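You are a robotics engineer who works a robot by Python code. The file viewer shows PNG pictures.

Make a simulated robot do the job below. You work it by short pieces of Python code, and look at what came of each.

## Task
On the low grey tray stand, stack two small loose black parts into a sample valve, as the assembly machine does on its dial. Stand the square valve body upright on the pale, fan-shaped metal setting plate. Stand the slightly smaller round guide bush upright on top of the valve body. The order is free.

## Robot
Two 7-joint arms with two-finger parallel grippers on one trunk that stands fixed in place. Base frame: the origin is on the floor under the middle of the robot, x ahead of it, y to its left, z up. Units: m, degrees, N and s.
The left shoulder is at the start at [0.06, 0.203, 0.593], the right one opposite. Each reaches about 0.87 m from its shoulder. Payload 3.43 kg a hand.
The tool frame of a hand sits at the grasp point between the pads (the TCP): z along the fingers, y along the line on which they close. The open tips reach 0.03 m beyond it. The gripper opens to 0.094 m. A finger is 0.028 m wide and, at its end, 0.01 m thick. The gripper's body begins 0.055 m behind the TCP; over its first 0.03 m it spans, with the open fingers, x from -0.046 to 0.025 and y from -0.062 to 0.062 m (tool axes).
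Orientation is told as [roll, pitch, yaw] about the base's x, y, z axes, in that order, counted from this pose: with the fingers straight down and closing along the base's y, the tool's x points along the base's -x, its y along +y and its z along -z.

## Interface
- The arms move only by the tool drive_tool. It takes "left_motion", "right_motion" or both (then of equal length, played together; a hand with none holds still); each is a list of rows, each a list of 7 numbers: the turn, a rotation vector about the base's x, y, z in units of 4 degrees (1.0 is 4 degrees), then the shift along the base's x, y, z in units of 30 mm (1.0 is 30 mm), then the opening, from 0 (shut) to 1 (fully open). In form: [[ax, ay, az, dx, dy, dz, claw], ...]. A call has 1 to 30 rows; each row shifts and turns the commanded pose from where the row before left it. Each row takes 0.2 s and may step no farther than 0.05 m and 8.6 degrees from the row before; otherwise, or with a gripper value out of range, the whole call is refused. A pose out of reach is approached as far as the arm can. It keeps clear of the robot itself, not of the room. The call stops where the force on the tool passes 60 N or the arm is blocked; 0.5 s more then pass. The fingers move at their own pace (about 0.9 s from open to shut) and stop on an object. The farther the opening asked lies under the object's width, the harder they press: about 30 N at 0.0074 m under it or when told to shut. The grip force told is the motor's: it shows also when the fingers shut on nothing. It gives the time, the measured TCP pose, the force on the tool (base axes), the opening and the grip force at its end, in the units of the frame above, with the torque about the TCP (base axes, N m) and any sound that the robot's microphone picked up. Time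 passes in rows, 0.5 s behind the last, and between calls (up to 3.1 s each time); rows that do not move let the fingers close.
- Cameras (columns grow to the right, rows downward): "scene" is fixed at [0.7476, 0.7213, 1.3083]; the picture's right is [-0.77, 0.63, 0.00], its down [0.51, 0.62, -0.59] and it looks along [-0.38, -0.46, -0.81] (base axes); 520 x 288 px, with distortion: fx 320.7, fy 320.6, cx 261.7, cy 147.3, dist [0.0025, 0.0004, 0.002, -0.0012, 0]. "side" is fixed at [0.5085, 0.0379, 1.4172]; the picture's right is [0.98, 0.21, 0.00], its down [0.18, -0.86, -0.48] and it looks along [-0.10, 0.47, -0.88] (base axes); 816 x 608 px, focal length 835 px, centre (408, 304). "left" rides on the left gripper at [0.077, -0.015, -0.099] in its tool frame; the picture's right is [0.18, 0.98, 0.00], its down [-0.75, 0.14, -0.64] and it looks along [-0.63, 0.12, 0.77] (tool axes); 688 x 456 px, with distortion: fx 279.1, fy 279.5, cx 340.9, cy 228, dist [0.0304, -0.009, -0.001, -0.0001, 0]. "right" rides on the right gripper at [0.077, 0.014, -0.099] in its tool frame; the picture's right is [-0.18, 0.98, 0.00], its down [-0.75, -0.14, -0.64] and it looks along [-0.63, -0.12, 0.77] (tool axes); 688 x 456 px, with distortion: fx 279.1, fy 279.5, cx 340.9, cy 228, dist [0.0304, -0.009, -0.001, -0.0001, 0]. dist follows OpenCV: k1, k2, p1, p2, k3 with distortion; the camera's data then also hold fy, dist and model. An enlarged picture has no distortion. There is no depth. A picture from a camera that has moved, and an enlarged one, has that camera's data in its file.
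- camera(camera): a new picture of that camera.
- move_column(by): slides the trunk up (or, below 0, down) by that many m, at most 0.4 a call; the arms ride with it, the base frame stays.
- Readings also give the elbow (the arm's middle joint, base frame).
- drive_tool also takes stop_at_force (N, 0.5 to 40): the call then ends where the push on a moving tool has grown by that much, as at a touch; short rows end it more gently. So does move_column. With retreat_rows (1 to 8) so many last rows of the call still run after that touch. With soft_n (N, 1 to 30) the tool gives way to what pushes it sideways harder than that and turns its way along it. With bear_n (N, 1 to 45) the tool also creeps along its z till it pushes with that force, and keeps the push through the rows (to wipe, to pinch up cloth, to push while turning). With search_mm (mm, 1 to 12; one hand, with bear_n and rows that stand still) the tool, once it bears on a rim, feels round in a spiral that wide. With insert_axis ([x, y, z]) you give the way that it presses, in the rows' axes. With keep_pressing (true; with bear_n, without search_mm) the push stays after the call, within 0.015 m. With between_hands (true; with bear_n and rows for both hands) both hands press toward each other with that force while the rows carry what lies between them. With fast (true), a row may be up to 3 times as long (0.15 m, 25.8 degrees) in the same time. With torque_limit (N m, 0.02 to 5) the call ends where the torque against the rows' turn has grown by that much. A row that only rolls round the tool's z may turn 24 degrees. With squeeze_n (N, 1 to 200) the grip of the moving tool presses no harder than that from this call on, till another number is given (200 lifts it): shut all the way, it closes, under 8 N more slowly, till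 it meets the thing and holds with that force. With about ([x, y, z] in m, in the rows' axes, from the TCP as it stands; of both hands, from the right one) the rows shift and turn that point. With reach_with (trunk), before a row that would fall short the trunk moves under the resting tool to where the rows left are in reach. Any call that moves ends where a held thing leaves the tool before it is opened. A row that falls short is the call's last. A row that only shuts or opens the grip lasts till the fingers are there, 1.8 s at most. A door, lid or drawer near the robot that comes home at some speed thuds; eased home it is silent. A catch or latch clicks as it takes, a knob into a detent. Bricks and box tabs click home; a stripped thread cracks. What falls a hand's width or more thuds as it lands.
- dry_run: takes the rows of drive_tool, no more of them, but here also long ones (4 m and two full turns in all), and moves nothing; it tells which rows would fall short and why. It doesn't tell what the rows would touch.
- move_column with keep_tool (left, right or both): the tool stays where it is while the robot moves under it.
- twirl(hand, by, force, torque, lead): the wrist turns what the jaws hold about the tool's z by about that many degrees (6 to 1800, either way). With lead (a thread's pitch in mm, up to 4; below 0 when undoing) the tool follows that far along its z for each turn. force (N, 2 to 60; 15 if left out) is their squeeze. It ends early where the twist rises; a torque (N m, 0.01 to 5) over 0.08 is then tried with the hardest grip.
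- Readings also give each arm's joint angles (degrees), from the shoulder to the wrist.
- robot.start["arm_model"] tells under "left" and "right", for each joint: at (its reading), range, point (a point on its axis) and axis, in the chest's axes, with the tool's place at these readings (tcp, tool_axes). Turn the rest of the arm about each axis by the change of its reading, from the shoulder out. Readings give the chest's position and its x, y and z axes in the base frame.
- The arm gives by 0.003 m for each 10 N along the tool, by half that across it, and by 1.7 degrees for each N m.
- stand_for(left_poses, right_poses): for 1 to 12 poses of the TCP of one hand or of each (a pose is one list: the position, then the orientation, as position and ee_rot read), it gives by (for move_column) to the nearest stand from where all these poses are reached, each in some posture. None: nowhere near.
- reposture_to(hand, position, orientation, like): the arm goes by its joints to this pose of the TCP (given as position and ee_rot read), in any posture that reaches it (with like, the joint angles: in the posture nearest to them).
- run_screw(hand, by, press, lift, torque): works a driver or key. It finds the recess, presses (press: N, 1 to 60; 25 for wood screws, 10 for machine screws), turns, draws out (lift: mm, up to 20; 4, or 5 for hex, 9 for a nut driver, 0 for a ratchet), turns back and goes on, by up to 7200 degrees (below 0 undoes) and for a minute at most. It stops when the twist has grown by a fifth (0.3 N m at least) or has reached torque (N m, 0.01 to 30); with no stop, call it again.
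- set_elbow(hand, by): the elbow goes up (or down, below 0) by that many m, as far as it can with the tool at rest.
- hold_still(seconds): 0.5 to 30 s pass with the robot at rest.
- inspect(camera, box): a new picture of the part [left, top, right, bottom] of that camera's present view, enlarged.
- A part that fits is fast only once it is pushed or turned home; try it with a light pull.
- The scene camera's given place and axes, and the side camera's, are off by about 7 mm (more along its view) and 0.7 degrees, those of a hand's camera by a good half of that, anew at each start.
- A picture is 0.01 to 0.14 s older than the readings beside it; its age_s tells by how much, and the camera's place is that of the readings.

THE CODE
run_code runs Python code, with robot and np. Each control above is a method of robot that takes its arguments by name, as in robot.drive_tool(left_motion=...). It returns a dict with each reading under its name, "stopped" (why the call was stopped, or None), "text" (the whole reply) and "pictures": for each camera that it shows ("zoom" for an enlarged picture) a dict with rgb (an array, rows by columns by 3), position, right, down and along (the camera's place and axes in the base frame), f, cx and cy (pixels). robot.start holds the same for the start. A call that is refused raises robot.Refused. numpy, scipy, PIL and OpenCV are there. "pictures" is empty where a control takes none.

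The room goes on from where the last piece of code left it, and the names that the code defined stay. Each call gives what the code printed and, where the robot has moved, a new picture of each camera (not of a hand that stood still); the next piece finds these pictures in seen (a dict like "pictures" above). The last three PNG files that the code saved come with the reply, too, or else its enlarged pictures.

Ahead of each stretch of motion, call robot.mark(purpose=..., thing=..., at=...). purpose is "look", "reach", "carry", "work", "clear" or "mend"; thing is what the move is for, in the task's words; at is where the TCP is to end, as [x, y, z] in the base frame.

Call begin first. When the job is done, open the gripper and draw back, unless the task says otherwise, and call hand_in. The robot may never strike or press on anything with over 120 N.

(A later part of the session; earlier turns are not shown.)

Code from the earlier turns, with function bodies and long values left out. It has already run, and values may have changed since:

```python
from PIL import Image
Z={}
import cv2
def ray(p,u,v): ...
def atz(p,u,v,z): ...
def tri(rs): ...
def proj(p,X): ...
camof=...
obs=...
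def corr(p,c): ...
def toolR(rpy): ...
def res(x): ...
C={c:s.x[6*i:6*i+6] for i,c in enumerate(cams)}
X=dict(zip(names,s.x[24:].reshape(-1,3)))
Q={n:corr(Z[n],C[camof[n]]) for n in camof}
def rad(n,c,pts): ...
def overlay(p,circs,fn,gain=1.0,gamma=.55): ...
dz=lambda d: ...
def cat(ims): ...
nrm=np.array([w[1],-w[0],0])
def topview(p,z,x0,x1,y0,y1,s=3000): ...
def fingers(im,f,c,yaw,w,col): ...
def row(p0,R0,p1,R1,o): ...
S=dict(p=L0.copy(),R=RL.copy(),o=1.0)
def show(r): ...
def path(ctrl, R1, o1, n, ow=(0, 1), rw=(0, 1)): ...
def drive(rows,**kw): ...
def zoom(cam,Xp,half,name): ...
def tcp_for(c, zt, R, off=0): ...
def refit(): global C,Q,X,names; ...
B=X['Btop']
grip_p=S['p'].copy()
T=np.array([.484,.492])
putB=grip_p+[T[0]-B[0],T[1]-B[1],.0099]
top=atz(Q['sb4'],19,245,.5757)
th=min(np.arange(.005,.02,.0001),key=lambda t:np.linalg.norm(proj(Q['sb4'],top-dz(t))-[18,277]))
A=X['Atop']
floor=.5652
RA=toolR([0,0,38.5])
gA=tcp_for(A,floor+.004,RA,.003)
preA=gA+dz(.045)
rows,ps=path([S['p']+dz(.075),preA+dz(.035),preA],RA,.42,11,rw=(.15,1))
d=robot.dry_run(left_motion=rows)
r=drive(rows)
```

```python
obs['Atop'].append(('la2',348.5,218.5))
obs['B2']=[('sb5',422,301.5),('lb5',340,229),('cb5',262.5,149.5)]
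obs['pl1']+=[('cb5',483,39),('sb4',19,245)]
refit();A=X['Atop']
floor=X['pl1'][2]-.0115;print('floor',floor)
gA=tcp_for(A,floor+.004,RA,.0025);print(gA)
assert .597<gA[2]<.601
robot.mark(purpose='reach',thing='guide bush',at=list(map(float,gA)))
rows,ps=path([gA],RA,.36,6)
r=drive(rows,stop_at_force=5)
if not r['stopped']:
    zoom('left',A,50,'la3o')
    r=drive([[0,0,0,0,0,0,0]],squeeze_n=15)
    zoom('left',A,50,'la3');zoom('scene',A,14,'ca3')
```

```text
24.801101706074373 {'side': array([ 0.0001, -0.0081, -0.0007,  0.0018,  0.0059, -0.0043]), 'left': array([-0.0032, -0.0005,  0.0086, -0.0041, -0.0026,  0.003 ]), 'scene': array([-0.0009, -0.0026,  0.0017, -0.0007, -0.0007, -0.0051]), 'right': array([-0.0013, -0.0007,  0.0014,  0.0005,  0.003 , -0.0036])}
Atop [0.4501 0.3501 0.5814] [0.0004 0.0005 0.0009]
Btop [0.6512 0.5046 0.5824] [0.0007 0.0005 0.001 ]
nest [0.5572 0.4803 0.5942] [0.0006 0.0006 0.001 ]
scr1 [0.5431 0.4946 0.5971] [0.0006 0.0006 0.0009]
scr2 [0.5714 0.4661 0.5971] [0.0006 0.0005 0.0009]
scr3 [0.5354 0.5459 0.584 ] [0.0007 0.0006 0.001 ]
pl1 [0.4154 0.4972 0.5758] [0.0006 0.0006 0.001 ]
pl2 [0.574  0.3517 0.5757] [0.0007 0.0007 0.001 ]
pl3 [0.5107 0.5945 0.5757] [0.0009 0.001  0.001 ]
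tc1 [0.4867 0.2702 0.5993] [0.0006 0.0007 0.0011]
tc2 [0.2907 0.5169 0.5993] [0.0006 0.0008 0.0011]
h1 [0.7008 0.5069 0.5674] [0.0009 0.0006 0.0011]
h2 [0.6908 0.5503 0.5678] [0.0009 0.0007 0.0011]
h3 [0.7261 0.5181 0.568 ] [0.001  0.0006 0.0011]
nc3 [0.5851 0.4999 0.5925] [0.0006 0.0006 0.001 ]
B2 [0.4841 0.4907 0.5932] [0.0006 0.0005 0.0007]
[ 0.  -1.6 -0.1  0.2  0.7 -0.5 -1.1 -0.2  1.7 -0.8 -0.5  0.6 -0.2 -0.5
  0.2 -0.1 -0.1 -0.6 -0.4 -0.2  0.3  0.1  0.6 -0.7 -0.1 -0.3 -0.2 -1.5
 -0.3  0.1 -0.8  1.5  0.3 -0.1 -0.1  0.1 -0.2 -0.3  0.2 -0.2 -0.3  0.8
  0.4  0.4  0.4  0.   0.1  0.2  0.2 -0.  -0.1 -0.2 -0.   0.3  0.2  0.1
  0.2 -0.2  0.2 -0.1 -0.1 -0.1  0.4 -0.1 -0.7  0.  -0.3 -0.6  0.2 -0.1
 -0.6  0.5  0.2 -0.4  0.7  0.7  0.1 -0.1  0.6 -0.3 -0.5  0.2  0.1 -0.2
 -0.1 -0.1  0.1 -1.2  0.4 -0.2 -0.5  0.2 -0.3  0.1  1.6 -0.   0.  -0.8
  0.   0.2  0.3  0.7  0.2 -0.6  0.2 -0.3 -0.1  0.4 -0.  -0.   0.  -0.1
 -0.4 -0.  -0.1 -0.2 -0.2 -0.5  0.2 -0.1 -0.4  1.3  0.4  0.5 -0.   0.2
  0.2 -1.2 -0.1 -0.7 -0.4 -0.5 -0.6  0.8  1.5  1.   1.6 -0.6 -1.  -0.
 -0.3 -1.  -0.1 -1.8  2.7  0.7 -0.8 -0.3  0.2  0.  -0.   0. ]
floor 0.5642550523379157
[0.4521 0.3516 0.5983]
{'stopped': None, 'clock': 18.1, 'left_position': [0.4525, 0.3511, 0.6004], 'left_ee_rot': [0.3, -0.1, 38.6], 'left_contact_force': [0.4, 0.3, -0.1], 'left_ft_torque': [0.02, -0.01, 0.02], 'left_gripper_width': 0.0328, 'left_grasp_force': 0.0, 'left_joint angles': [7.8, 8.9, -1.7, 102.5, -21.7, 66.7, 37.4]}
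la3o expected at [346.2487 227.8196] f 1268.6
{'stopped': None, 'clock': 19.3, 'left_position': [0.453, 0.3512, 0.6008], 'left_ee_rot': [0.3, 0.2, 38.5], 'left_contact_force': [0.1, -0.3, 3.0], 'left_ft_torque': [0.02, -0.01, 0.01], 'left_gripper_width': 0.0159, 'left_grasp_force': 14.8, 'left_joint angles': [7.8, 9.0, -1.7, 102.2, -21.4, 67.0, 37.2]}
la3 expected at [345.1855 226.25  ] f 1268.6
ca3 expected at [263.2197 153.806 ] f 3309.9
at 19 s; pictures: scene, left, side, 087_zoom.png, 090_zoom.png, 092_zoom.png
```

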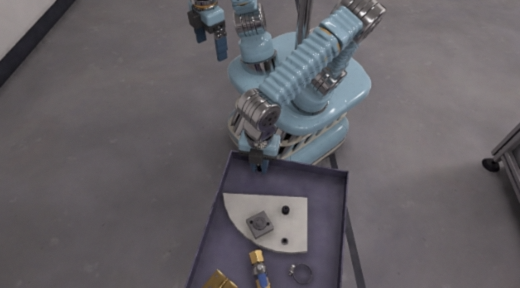

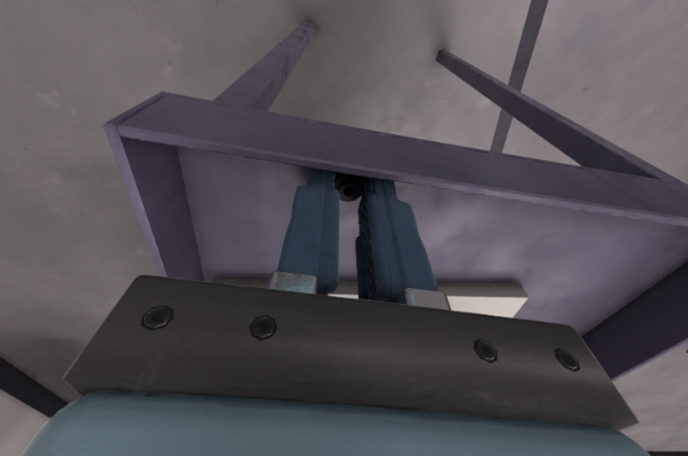

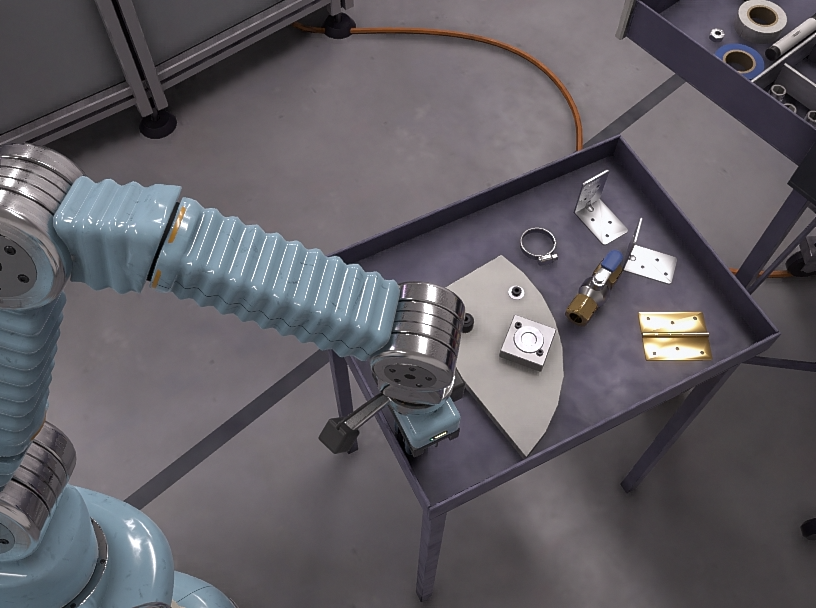

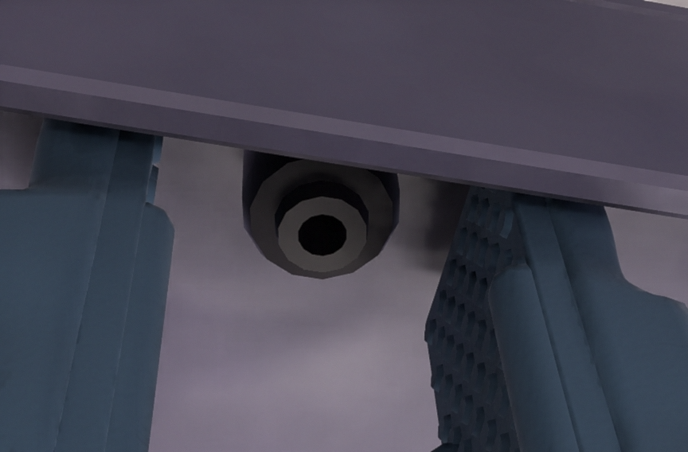

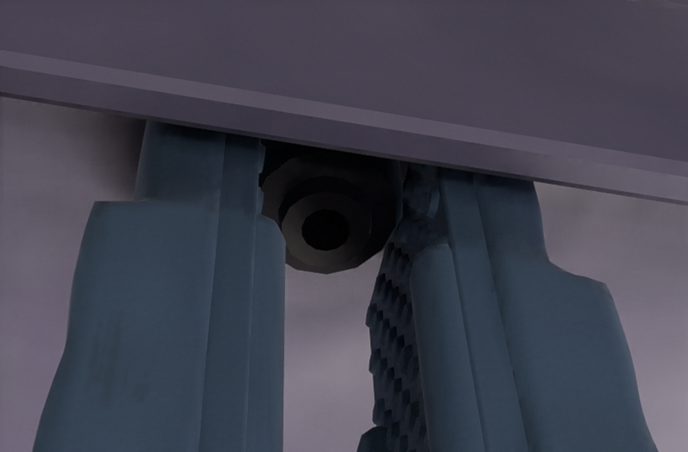

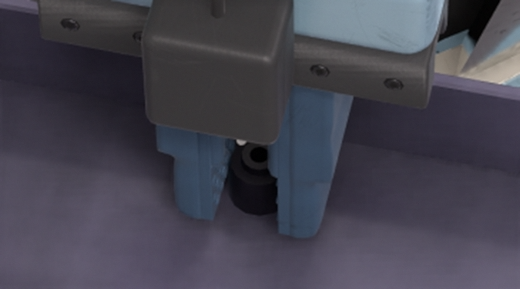

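```python
grip_pA=S['p'].copy();grip_RA=S['R'].copy();B2=X['B2']
putA=grip_pA+[B2[0]-A[0],B2[1]-A[1],.0286]
rows,ps=path([grip_pA+dz(.07)+.004*nrm,putA+dz(.05),putA+dz(.015)],grip_RA,0,12)
print(ps-grip_pA+[A[0],A[1],floor]);d=robot.dry_run(left_motion=rows);print(d['text']);assert 'every row' in d['text']
robot.mark(purpose='carry',thing='guide bush',at=list(map(float,putA)))
r=drive(rows);print(putA)
zoom('left',B2+dz(.012),45,'ls1');zoom('scene',B2+dz(.01),14,'cs1');zoom('side',B2+dz(.01),28,'ss1')
for n in('ls1','cs1','ss1'):Image.fromarray(overlay(Q[n],[],None)).save(n+'.png')
```

```text
[[0.4505 0.3507 0.5707]
 [0.4516 0.3538 0.5815]
 [0.4537 0.3614 0.5943]
 [0.457  0.3742 0.6064]
 [0.4612 0.3911 0.6161]
 [0.4657 0.4102 0.6229]
 [0.4703 0.4301 0.6268]
 [0.4748 0.4495 0.6279]
 [0.4788 0.4669 0.6261]
 [0.4819 0.4808 0.6214]
 [0.4838 0.489  0.6141]
 [0.4841 0.4907 0.6079]]
every row is in reach
{'stopped': None, 'clock': 22.1, 'left_position': [0.4884, 0.4929, 0.6436], 'left_ee_rot': [0.4, 0.2, 38.5], 'left_contact_force': [0.1, -0.2, 0.3], 'left_ft_torque': [0.02, -0.03, -0.02], 'left_gripper_width': 0.0158, 'left_grasp_force': 14.0, 'left_joint angles': [18.5, 19.1, -6.6, 72.3, -16.5, 80.6, 15.5]}
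[0.487  0.4918 0.6294]
ls1 expected at [346.8153 227.4529] f 1412.3
cs1 expected at [265.1597 151.5048] f 3274.4
ss1 expected at [415.045  313.6833] f 9068.2
at 22 s; pictures: scene, left, side, ls1.png, cs1.png, ss1.png
```

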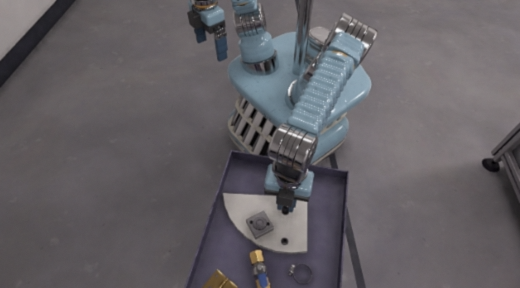

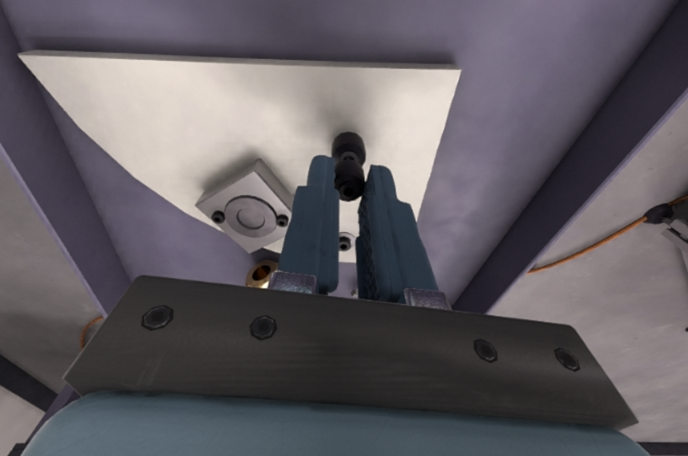

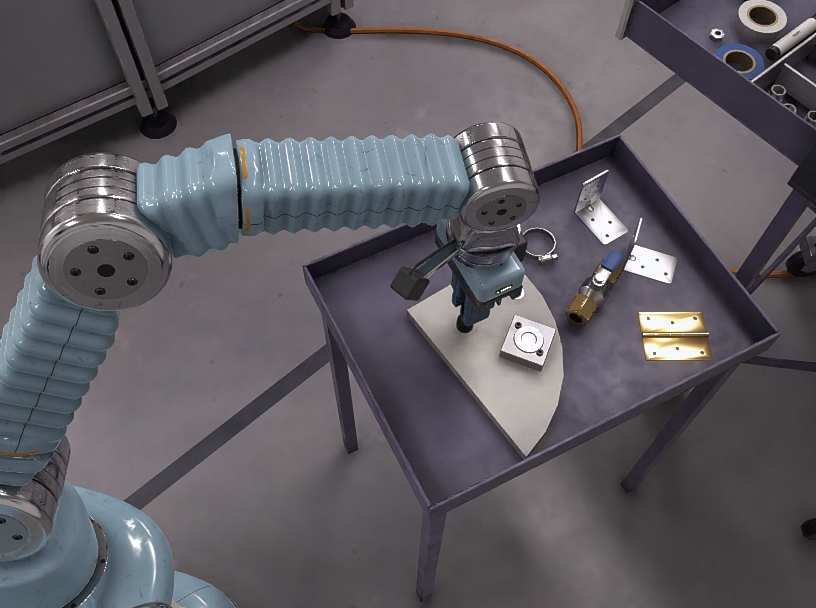

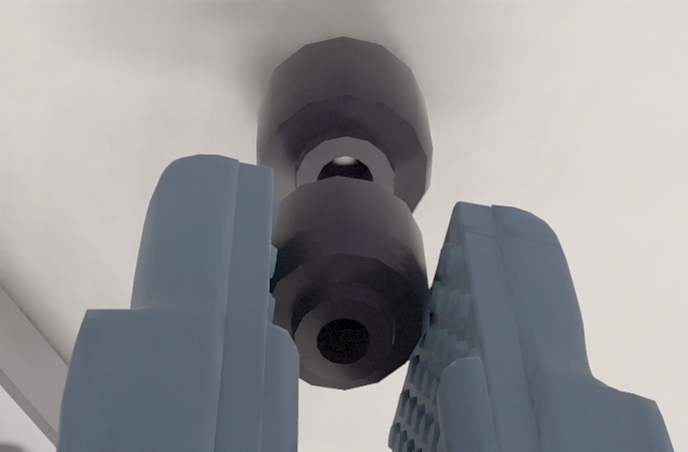

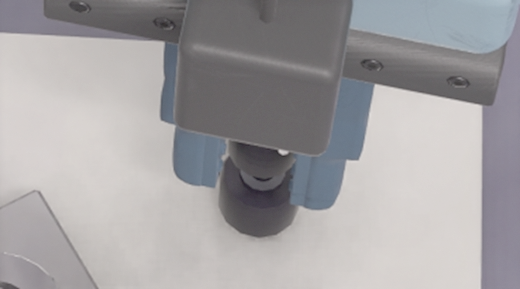

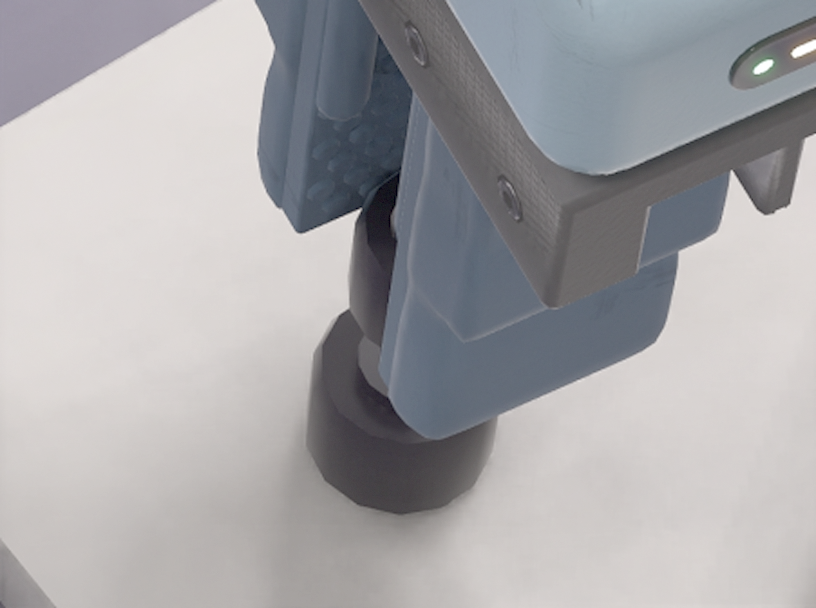

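```python
zB=B2[2];gap=S['p'][2]-.6291;hA=.0168
a=atz(Q['ls1'],343,341,zB+gap+hA);b=atz(Q['ls1'],345,180.5,zB);print(a,b,a-b)
print('by kinematics',S['p']+S['R']@grip_RA.T@(A-grip_pA)-B2)
off=(a-b)*[1,1,0]
ims=[]
for n,bb in(('ls1',b),('cs1',atz(Q['cb5'],262.5,149.5,zB)),('ss1',atz(Q['sb5'],422,301.5,zB))):
    aa=bb+off+dz(gap+hA)
    cc=[(bb,.0054,(255,0,0)),(bb-dz(.016),.0095,(255,0,0)),(aa,.0047,(0,255,0)),(aa-dz(.0055),.0083,(255,255,0)),(aa-dz(hA),.008,(0,255,255))]
    overlay(Q[n],cc,n+'o.png')
```

```text
[0.4857 0.4912 0.6245] [0.4845 0.4913 0.5932] [ 0.0012 -0.0001  0.0313]
by kinematics [0.0013 0.0011 0.031 ]
at 22 s; pictures: ls1o.png, cs1o.png, ss1o.png
```

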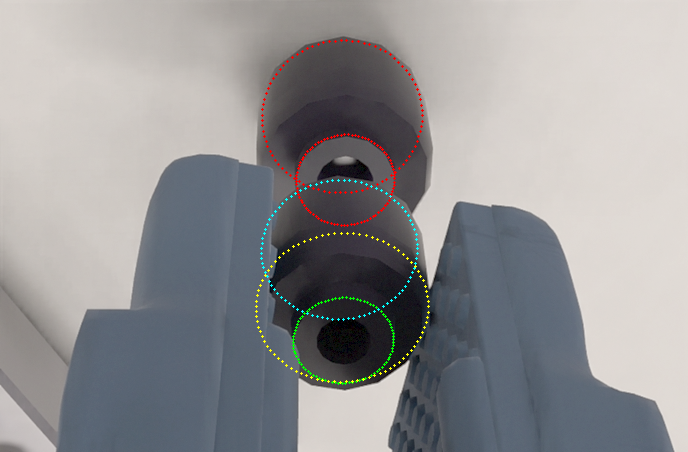

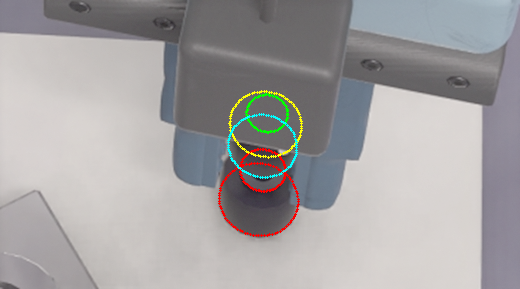

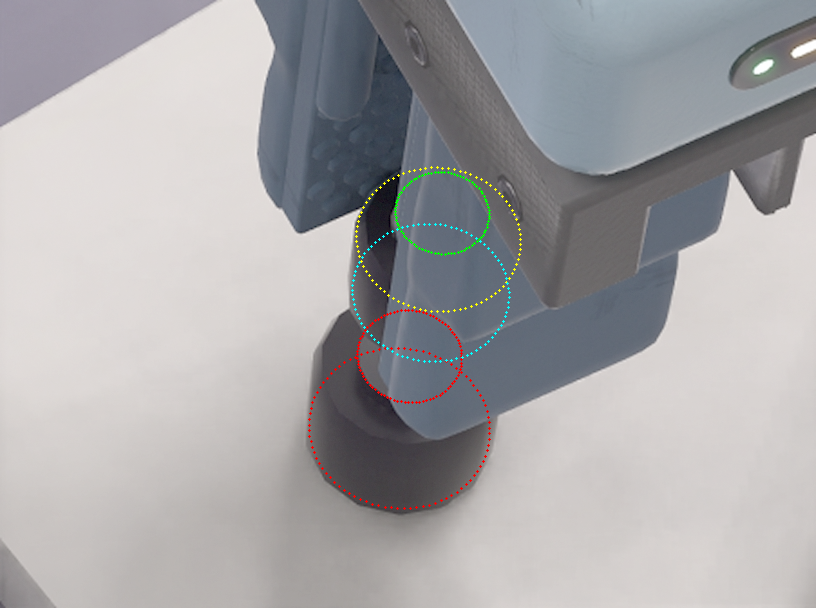

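```python
rows,ps=path([S['p']+[-.0010,-.0002,-.0112]],S['R'],0,4)
r=drive(rows,stop_at_force=2.5)
zoom('left',B2+dz(.004),45,'ls2');zoom('scene',B2+dz(.005),14,'cs2');zoom('side',B2+dz(.005),28,'ss2')
def check(ln,cn,sn):
    gap=S['p'][2]-.6291
    u=(343-Z['ls1']['cx'])/Z['ls1']['f']*Z[ln]['f']+Z[ln]['cx'];v=(341-Z['ls1']['cy'])/Z['ls1']['f']*Z[ln]['f']+Z[ln]['cy']
    a=atz(Q[ln],u,v,zB+gap+hA);off=(a-b)*[1,1,0];print('gap',gap,'off',off,'A px',u,v,'B px',proj(Q[ln],b))
    for n,bb in((ln,b),(cn,atz(Q['cb5'],262.5,149.5,zB)),(sn,atz(Q['sb5'],422,301.5,zB))):
        aa=bb+off+dz(gap+hA)
        cc=[(bb-dz(.0022),.0093,(255,0,0)),(bb-dz(.016),.0098,(255,0,0)),(aa,.0047,(0,255,0)),(aa-dz(hA),.0082,(0,255,255))]
        overlay(Q[n],cc,n+'o.png')
check('ls2','cs2','ss2')
```

```text
{'stopped': None, 'clock': 23.4, 'left_position': [0.487, 0.4924, 0.6314], 'left_ee_rot': [0.4, 0.2, 38.5], 'left_contact_force': [0.5, -0.8, -0.1], 'left_ft_torque': [0.0, 0.02, -0.04], 'left_gripper_width': 0.0158, 'left_grasp_force': 14.5, 'left_joint angles': [18.7, 19.0, -6.8, 74.5, -16.5, 78.5, 15.8]}
ls2 expected at [346.9882 225.3695] f 1411.0
cs2 expected at [263.8174 150.6763] f 3274.4
ss2 expected at [411.7412 304.1876] f 9068.2
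gap 0.0022999999999999687 off [-0.0006 -0.0029  0.    ] A px 338.06557388656796 290.6673440487149 B px [347.0192 211.8116]
at 23 s; pictures: scene, left, side, ls2o.png, cs2o.png, ss2o.png
```

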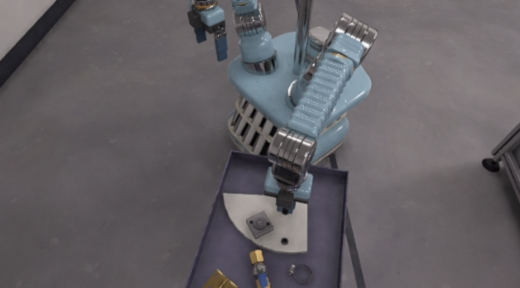

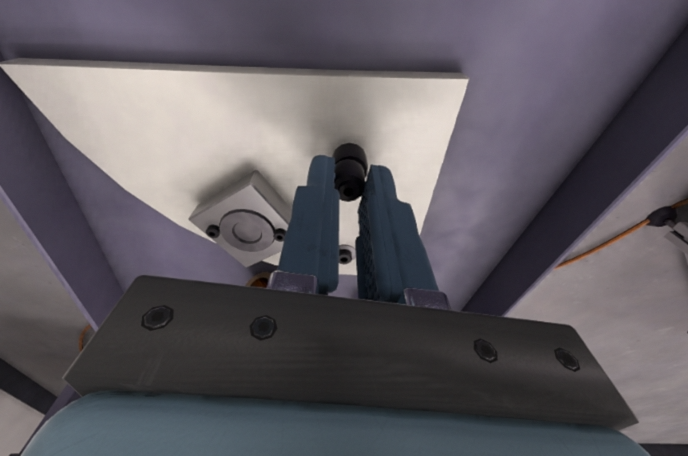

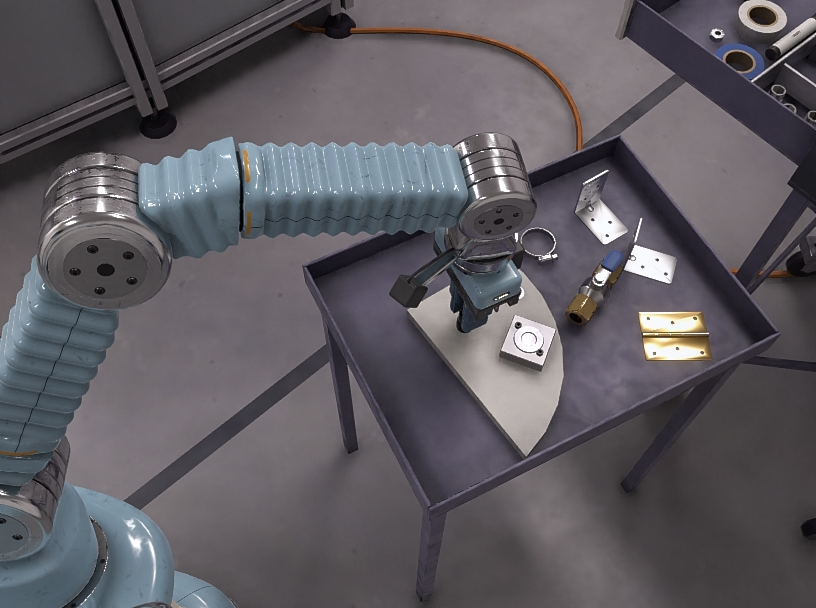

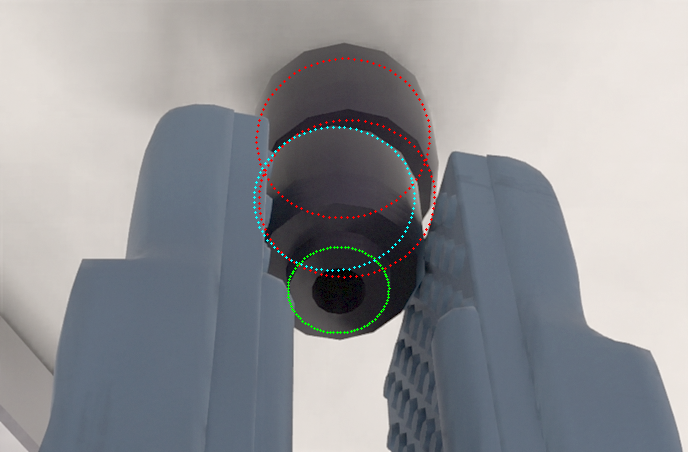

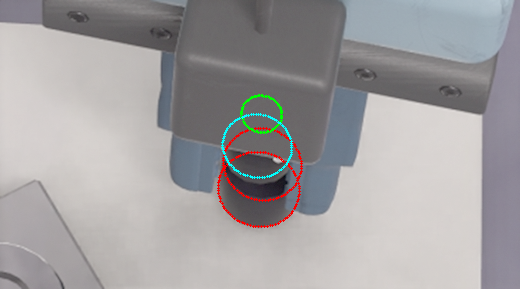

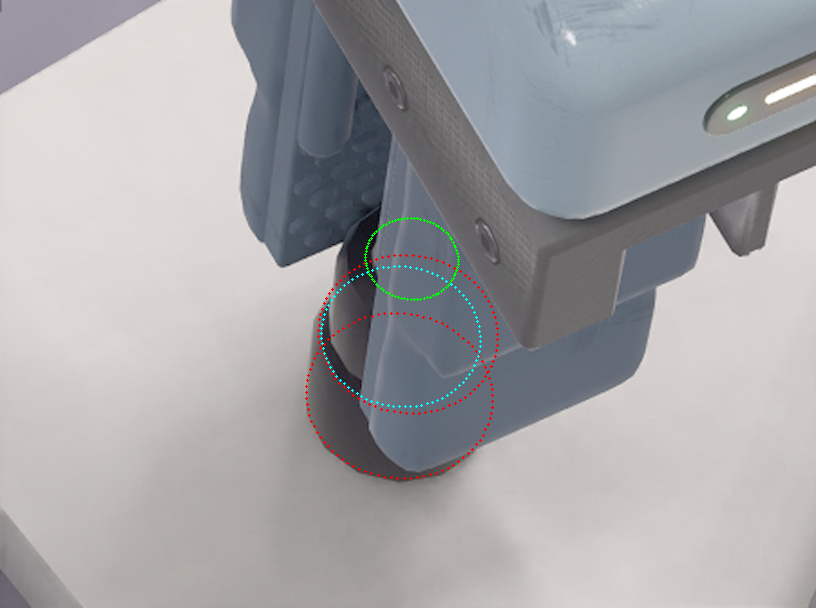

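```python
b=atz(Q['ls2'],347,199.5,zB)
check('ls2','cs2','ss2')
Image.fromarray(cv2.resize(overlay(Q['cs2'],[],None)[90:260,160:360],None,fx=4,fy=4,interpolation=cv2.INTER_CUBIC)).save('cs2o.png')
```

```text
gap 0.0022999999999999687 off [ 0.0004 -0.0017  0.    ] A px 338.06557388656796 290.6673440487149 B px [346.9549 199.3978]
at 23 s; pictures: ls2o.png, ss2o.png, cs2o.png
```

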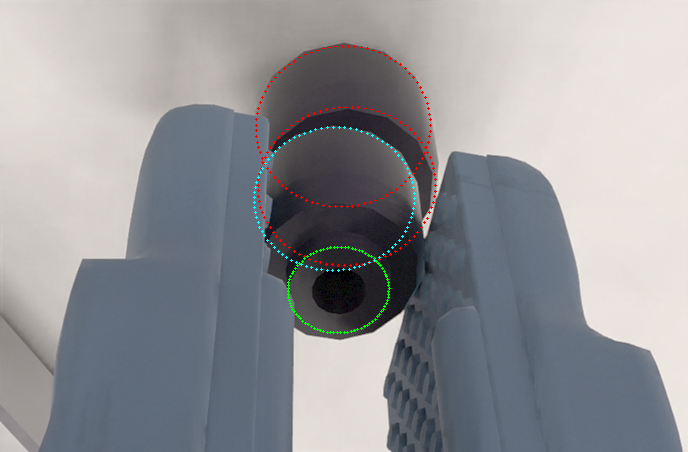

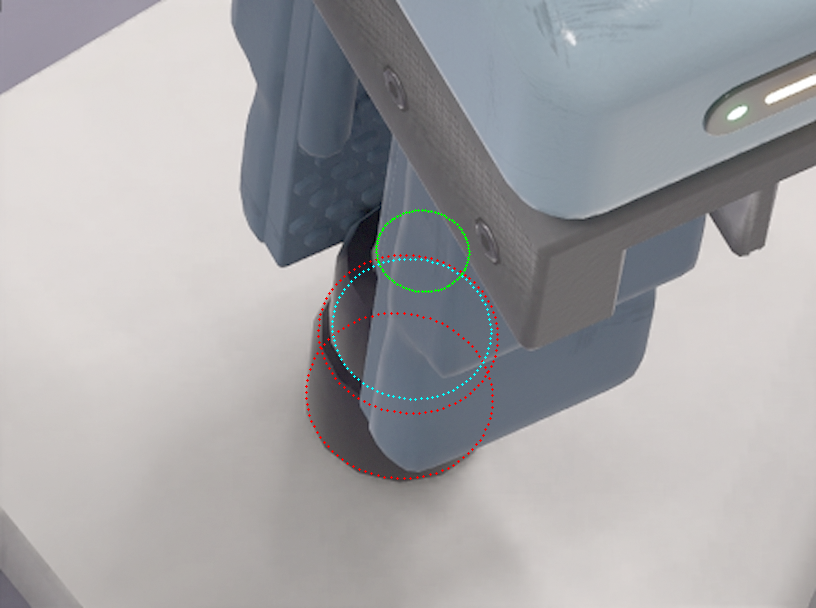

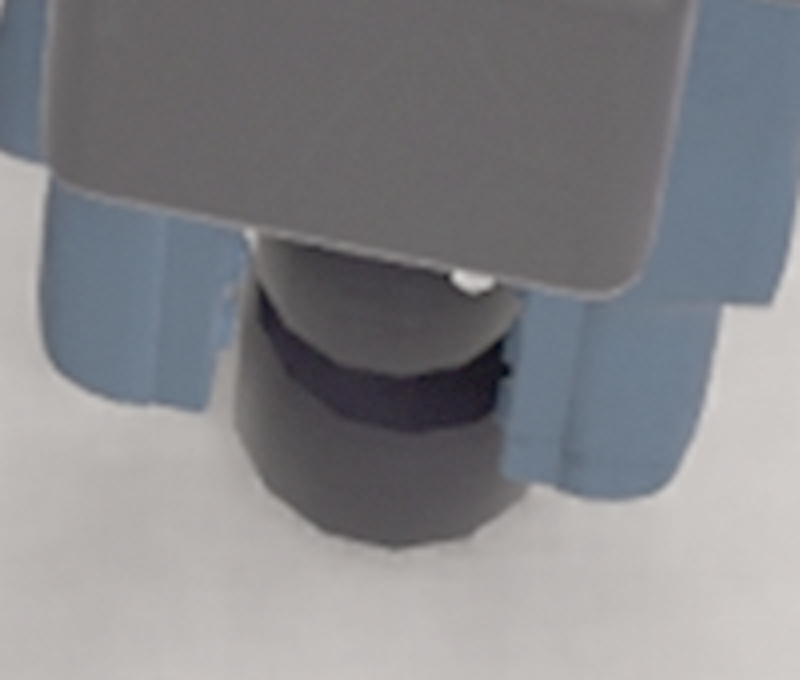

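```python
rows=[[0,0,0,-.0002/.03,.0012/.03,-.0006/.03,0]]+[[0,0,0,0,0,-.0008/.03,0]]*7
r=drive(rows,stop_at_force=2)
zoom('left',B2+dz(.004),45,'ls3');zoom('scene',B2+dz(.005),14,'cs3');zoom('side',B2+dz(.005),28,'ss3')
check('ls3','cs3','ss3')
Image.fromarray(cv2.resize(overlay(Q['cs3'],[],None)[90:260,160:360],None,fx=4,fy=4,interpolation=cv2.INTER_CUBIC)).save('cs3o.png')
```

```text
{'stopped': "stopped in row 6 (left hand): the force on the tool changed by as much as was asked; the commanded pose now lies on the row's line, as far along as the tool got", 'clock': 25.1, 'left_position': [0.4857, 0.4922, 0.6282], 'left_ee_rot': [0.4, 0.2, 38.5], 'left_contact_force': [0.1, -0.7, 0.7], 'left_ft_torque': [0.05, -0.02, 0.0], 'left_gripper_width': 0.0158, 'left_grasp_force': 14.5, 'left_joint angles': [18.9, 19.1, -6.8, 74.6, -16.4, 78.2, 15.6]}
ls3 expected at [347.5594 226.8379] f 1411.0
cs3 expected at [263.8174 150.6763] f 3274.4
ss3 expected at [411.7412 304.1876] f 9068.2
gap -0.0009000000000000119 off [0.0009 0.0009 0.    ] A px 350.56557388656796 295.56734404871486 B px [347.7186 200.6489]
at 25 s; pictures: scene, side, ls3o.png, ss3o.png, cs3o.png
```

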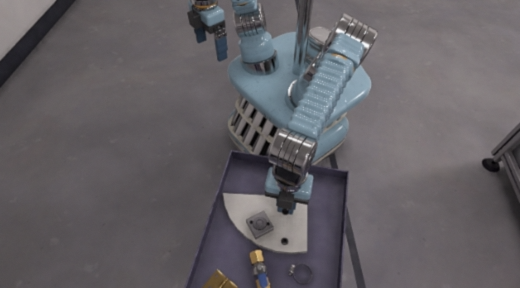

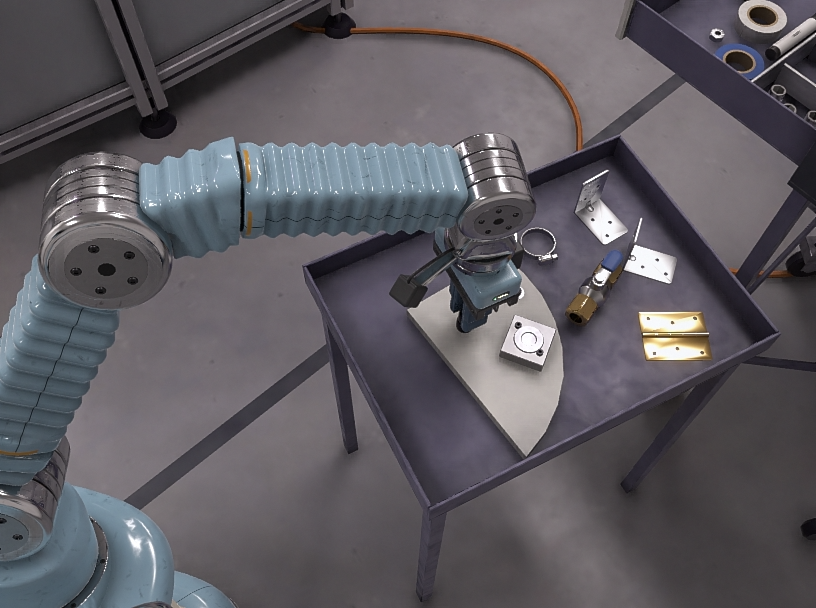

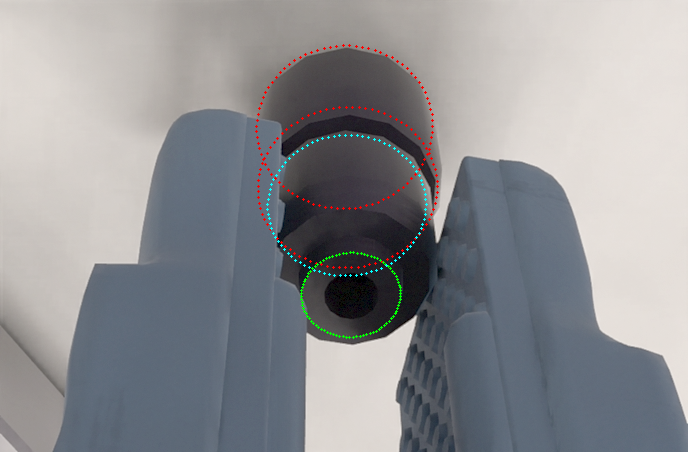

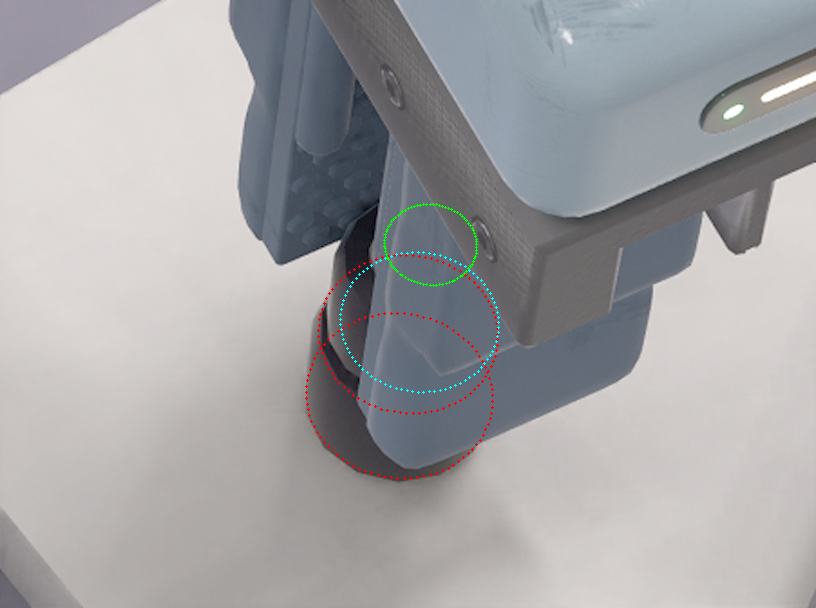

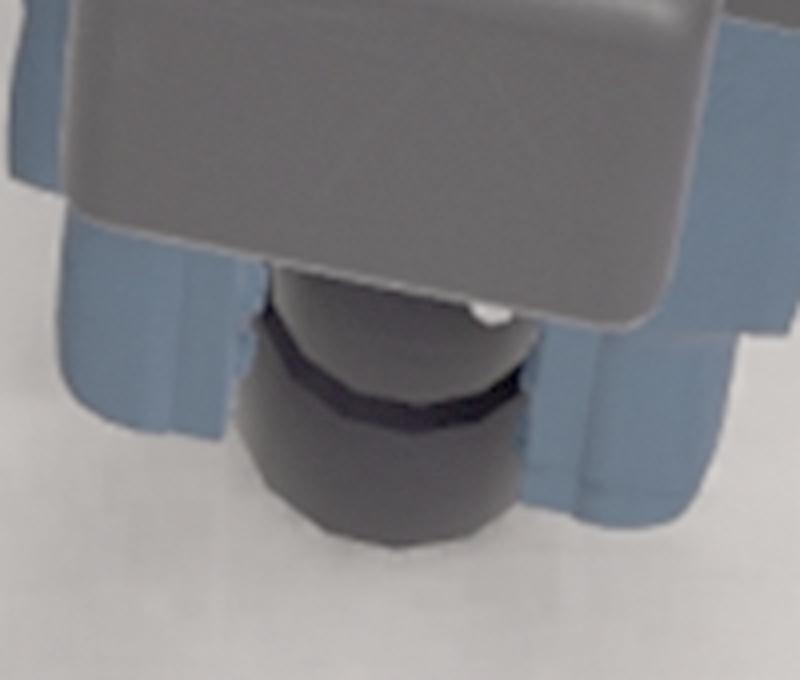

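```python
end=S['p']+[-.08,-.04,.14]
robot.mark(purpose='clear',thing='guide bush',at=list(map(float,end)))
r=drive([[0,0,0,0,0,0,.55]])
assert r['left_gripper_width']>.04
rows,ps=path([S['p']+dz(.10),end],S['R'],.8,9,ow=(.2,1))
d=robot.dry_run(left_motion=rows);print(d['text']);assert 'every row' in d['text']
r=drive(rows);print(r['text'])
zoom('left',B2+dz(.004),25,'ls4');zoom('scene',B2+dz(.003),14,'cs4');zoom('side',B2+dz(.003),28,'ss4')
for n in('ls4','cs4','ss4'):Image.fromarray(overlay(Q[n],[],None)).save(n+'.png')
```

```text
{'stopped': None, 'clock': 25.9, 'left_position': [0.4857, 0.492, 0.6283], 'left_ee_rot': [0.4, 0.3, 38.5], 'left_contact_force': [0.2, 0.6, -0.6], 'left_ft_torque': [-0.03, -0.01, 0.01], 'left_gripper_width': 0.0521, 'left_grasp_force': 0.1, 'left_joint angles': [18.9, 19.2, -6.8, 74.6, -16.4, 78.3, 15.6]}
every row is in reach
{'stopped': None, 'clock': 28.1, 'left_position': [0.4069, 0.4532, 0.771], 'left_ee_rot': [-0.1, -0.4, 38.6], 'left_contact_force': [0.1, 0.7, -0.3], 'left_ft_torque': [0.0, -0.02, 0.04], 'left_gripper_width': 0.0739, 'left_grasp_force': 0.1, 'left_joint angles': [12.1, 3.6, -4.8, 73.4, -19.0, 96.1, 18.4]}
clock: 28.1
left_position: [0.4069, 0.4532, 0.771]
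left_ee_rot: [-0.1, -0.4, 38.6]
left_contact_force: [0.1, 0.7, -0.3]
left_ft_torque: [0.0, -0.02, 0.04]
left_gripper_width: 0.0739
left_grasp_force: 0.1
left_joint angles: [12.1, 3.6, -4.8, 73.4, -19.0, 96.1, 18.4]
left_elbow: [0.1136, 0.3325, 0.9089]
right_position: [0.3791, 0.0436, 0.7737]
right_ee_rot: [-0.1, 0.1, 0.0]
right_contact_force: [-0.5, -0.8, 0.4]
right_ft_torque: [0.01, -0.01, -0.01]
right_gripper_width: 0.0939
right_grasp_force: 0.1
right_joint angles: [-48.7, 22.4, 0.1, 78.2, -13.1, 94.7, 49.4]
right_elbow: [0.1695, -0.1899, 0.9181]
left joints allow a turn about the tool's z of: [190.0, -150.0]
trunk travel left (down, up): [-0.148, 0.102]
chest position: [0.0012, 0.0006, 0.5913]
chest axes: [[1.0, 0.0, -0.0017], [0.0, 1.0, -0.0012], [0.0017, 0.0012, 1.0]]
ls4 expected at [349.8019 231.8063] f 2529.7
cs4 expected at [263.2844 144.2976] f 3274.4
ss4 expected at [410.4283 313.3292] f 9068.2
at 28 s; pictures: scene, left, side, ls4.png, cs4.png, ss4.png
```

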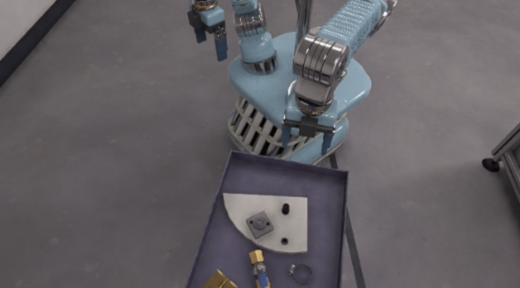

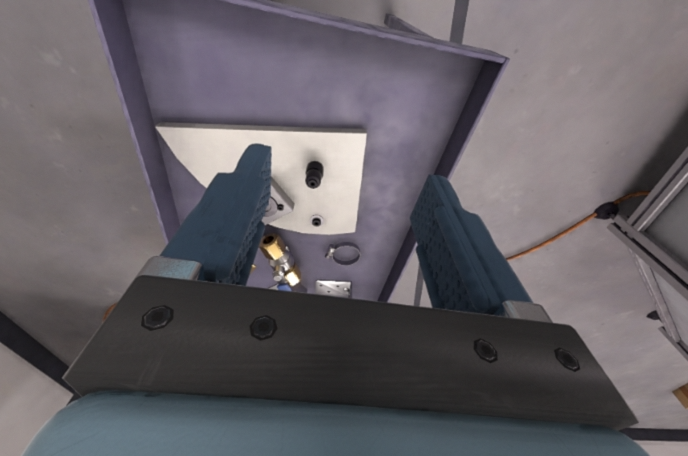

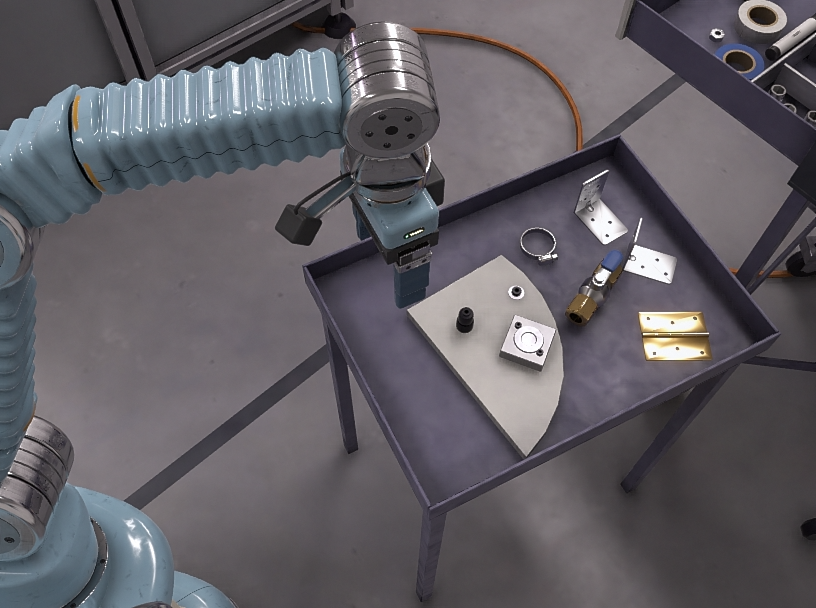

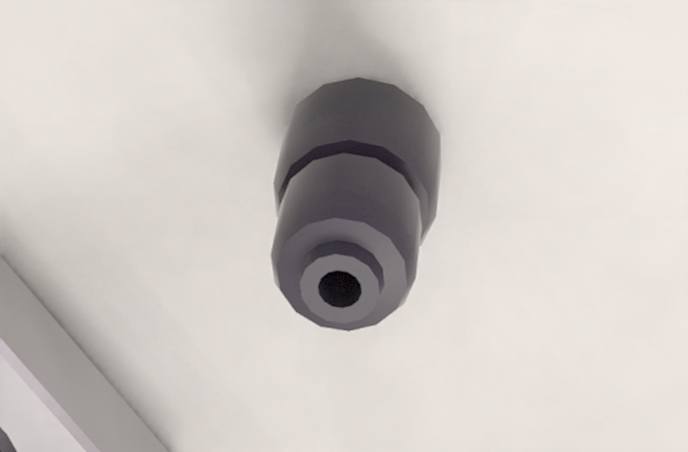

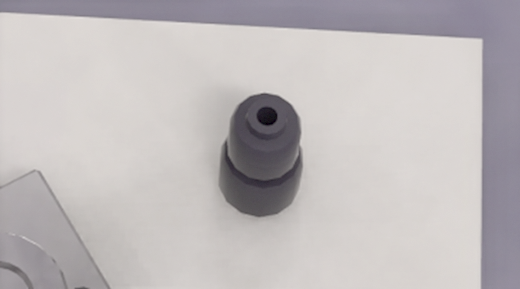

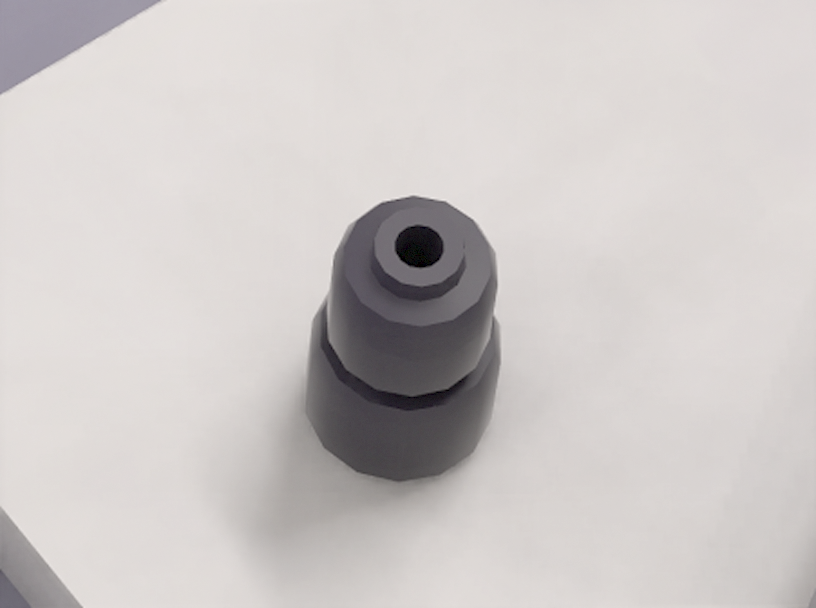

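```python
a_,e1=tri([ray(Q['ss4'],419,246),ray(Q['cs4'],267,116)]);b_,e2=tri([ray(Q['sb5'],422,301.5),ray(Q['cb5'],262.5,149.5)])
print(a_,b_,a_-b_,e1,e2)
```

```text
[0.4841 0.4905 0.6109] [0.4842 0.4908 0.5937] [-0.0002 -0.0002  0.0172] [0.0, 0.0] [0.0001, 0.0001]
at 28 s; pictures: none, as the robot has not moved
```

Request:
hand_in()

```text
Handed in.
```

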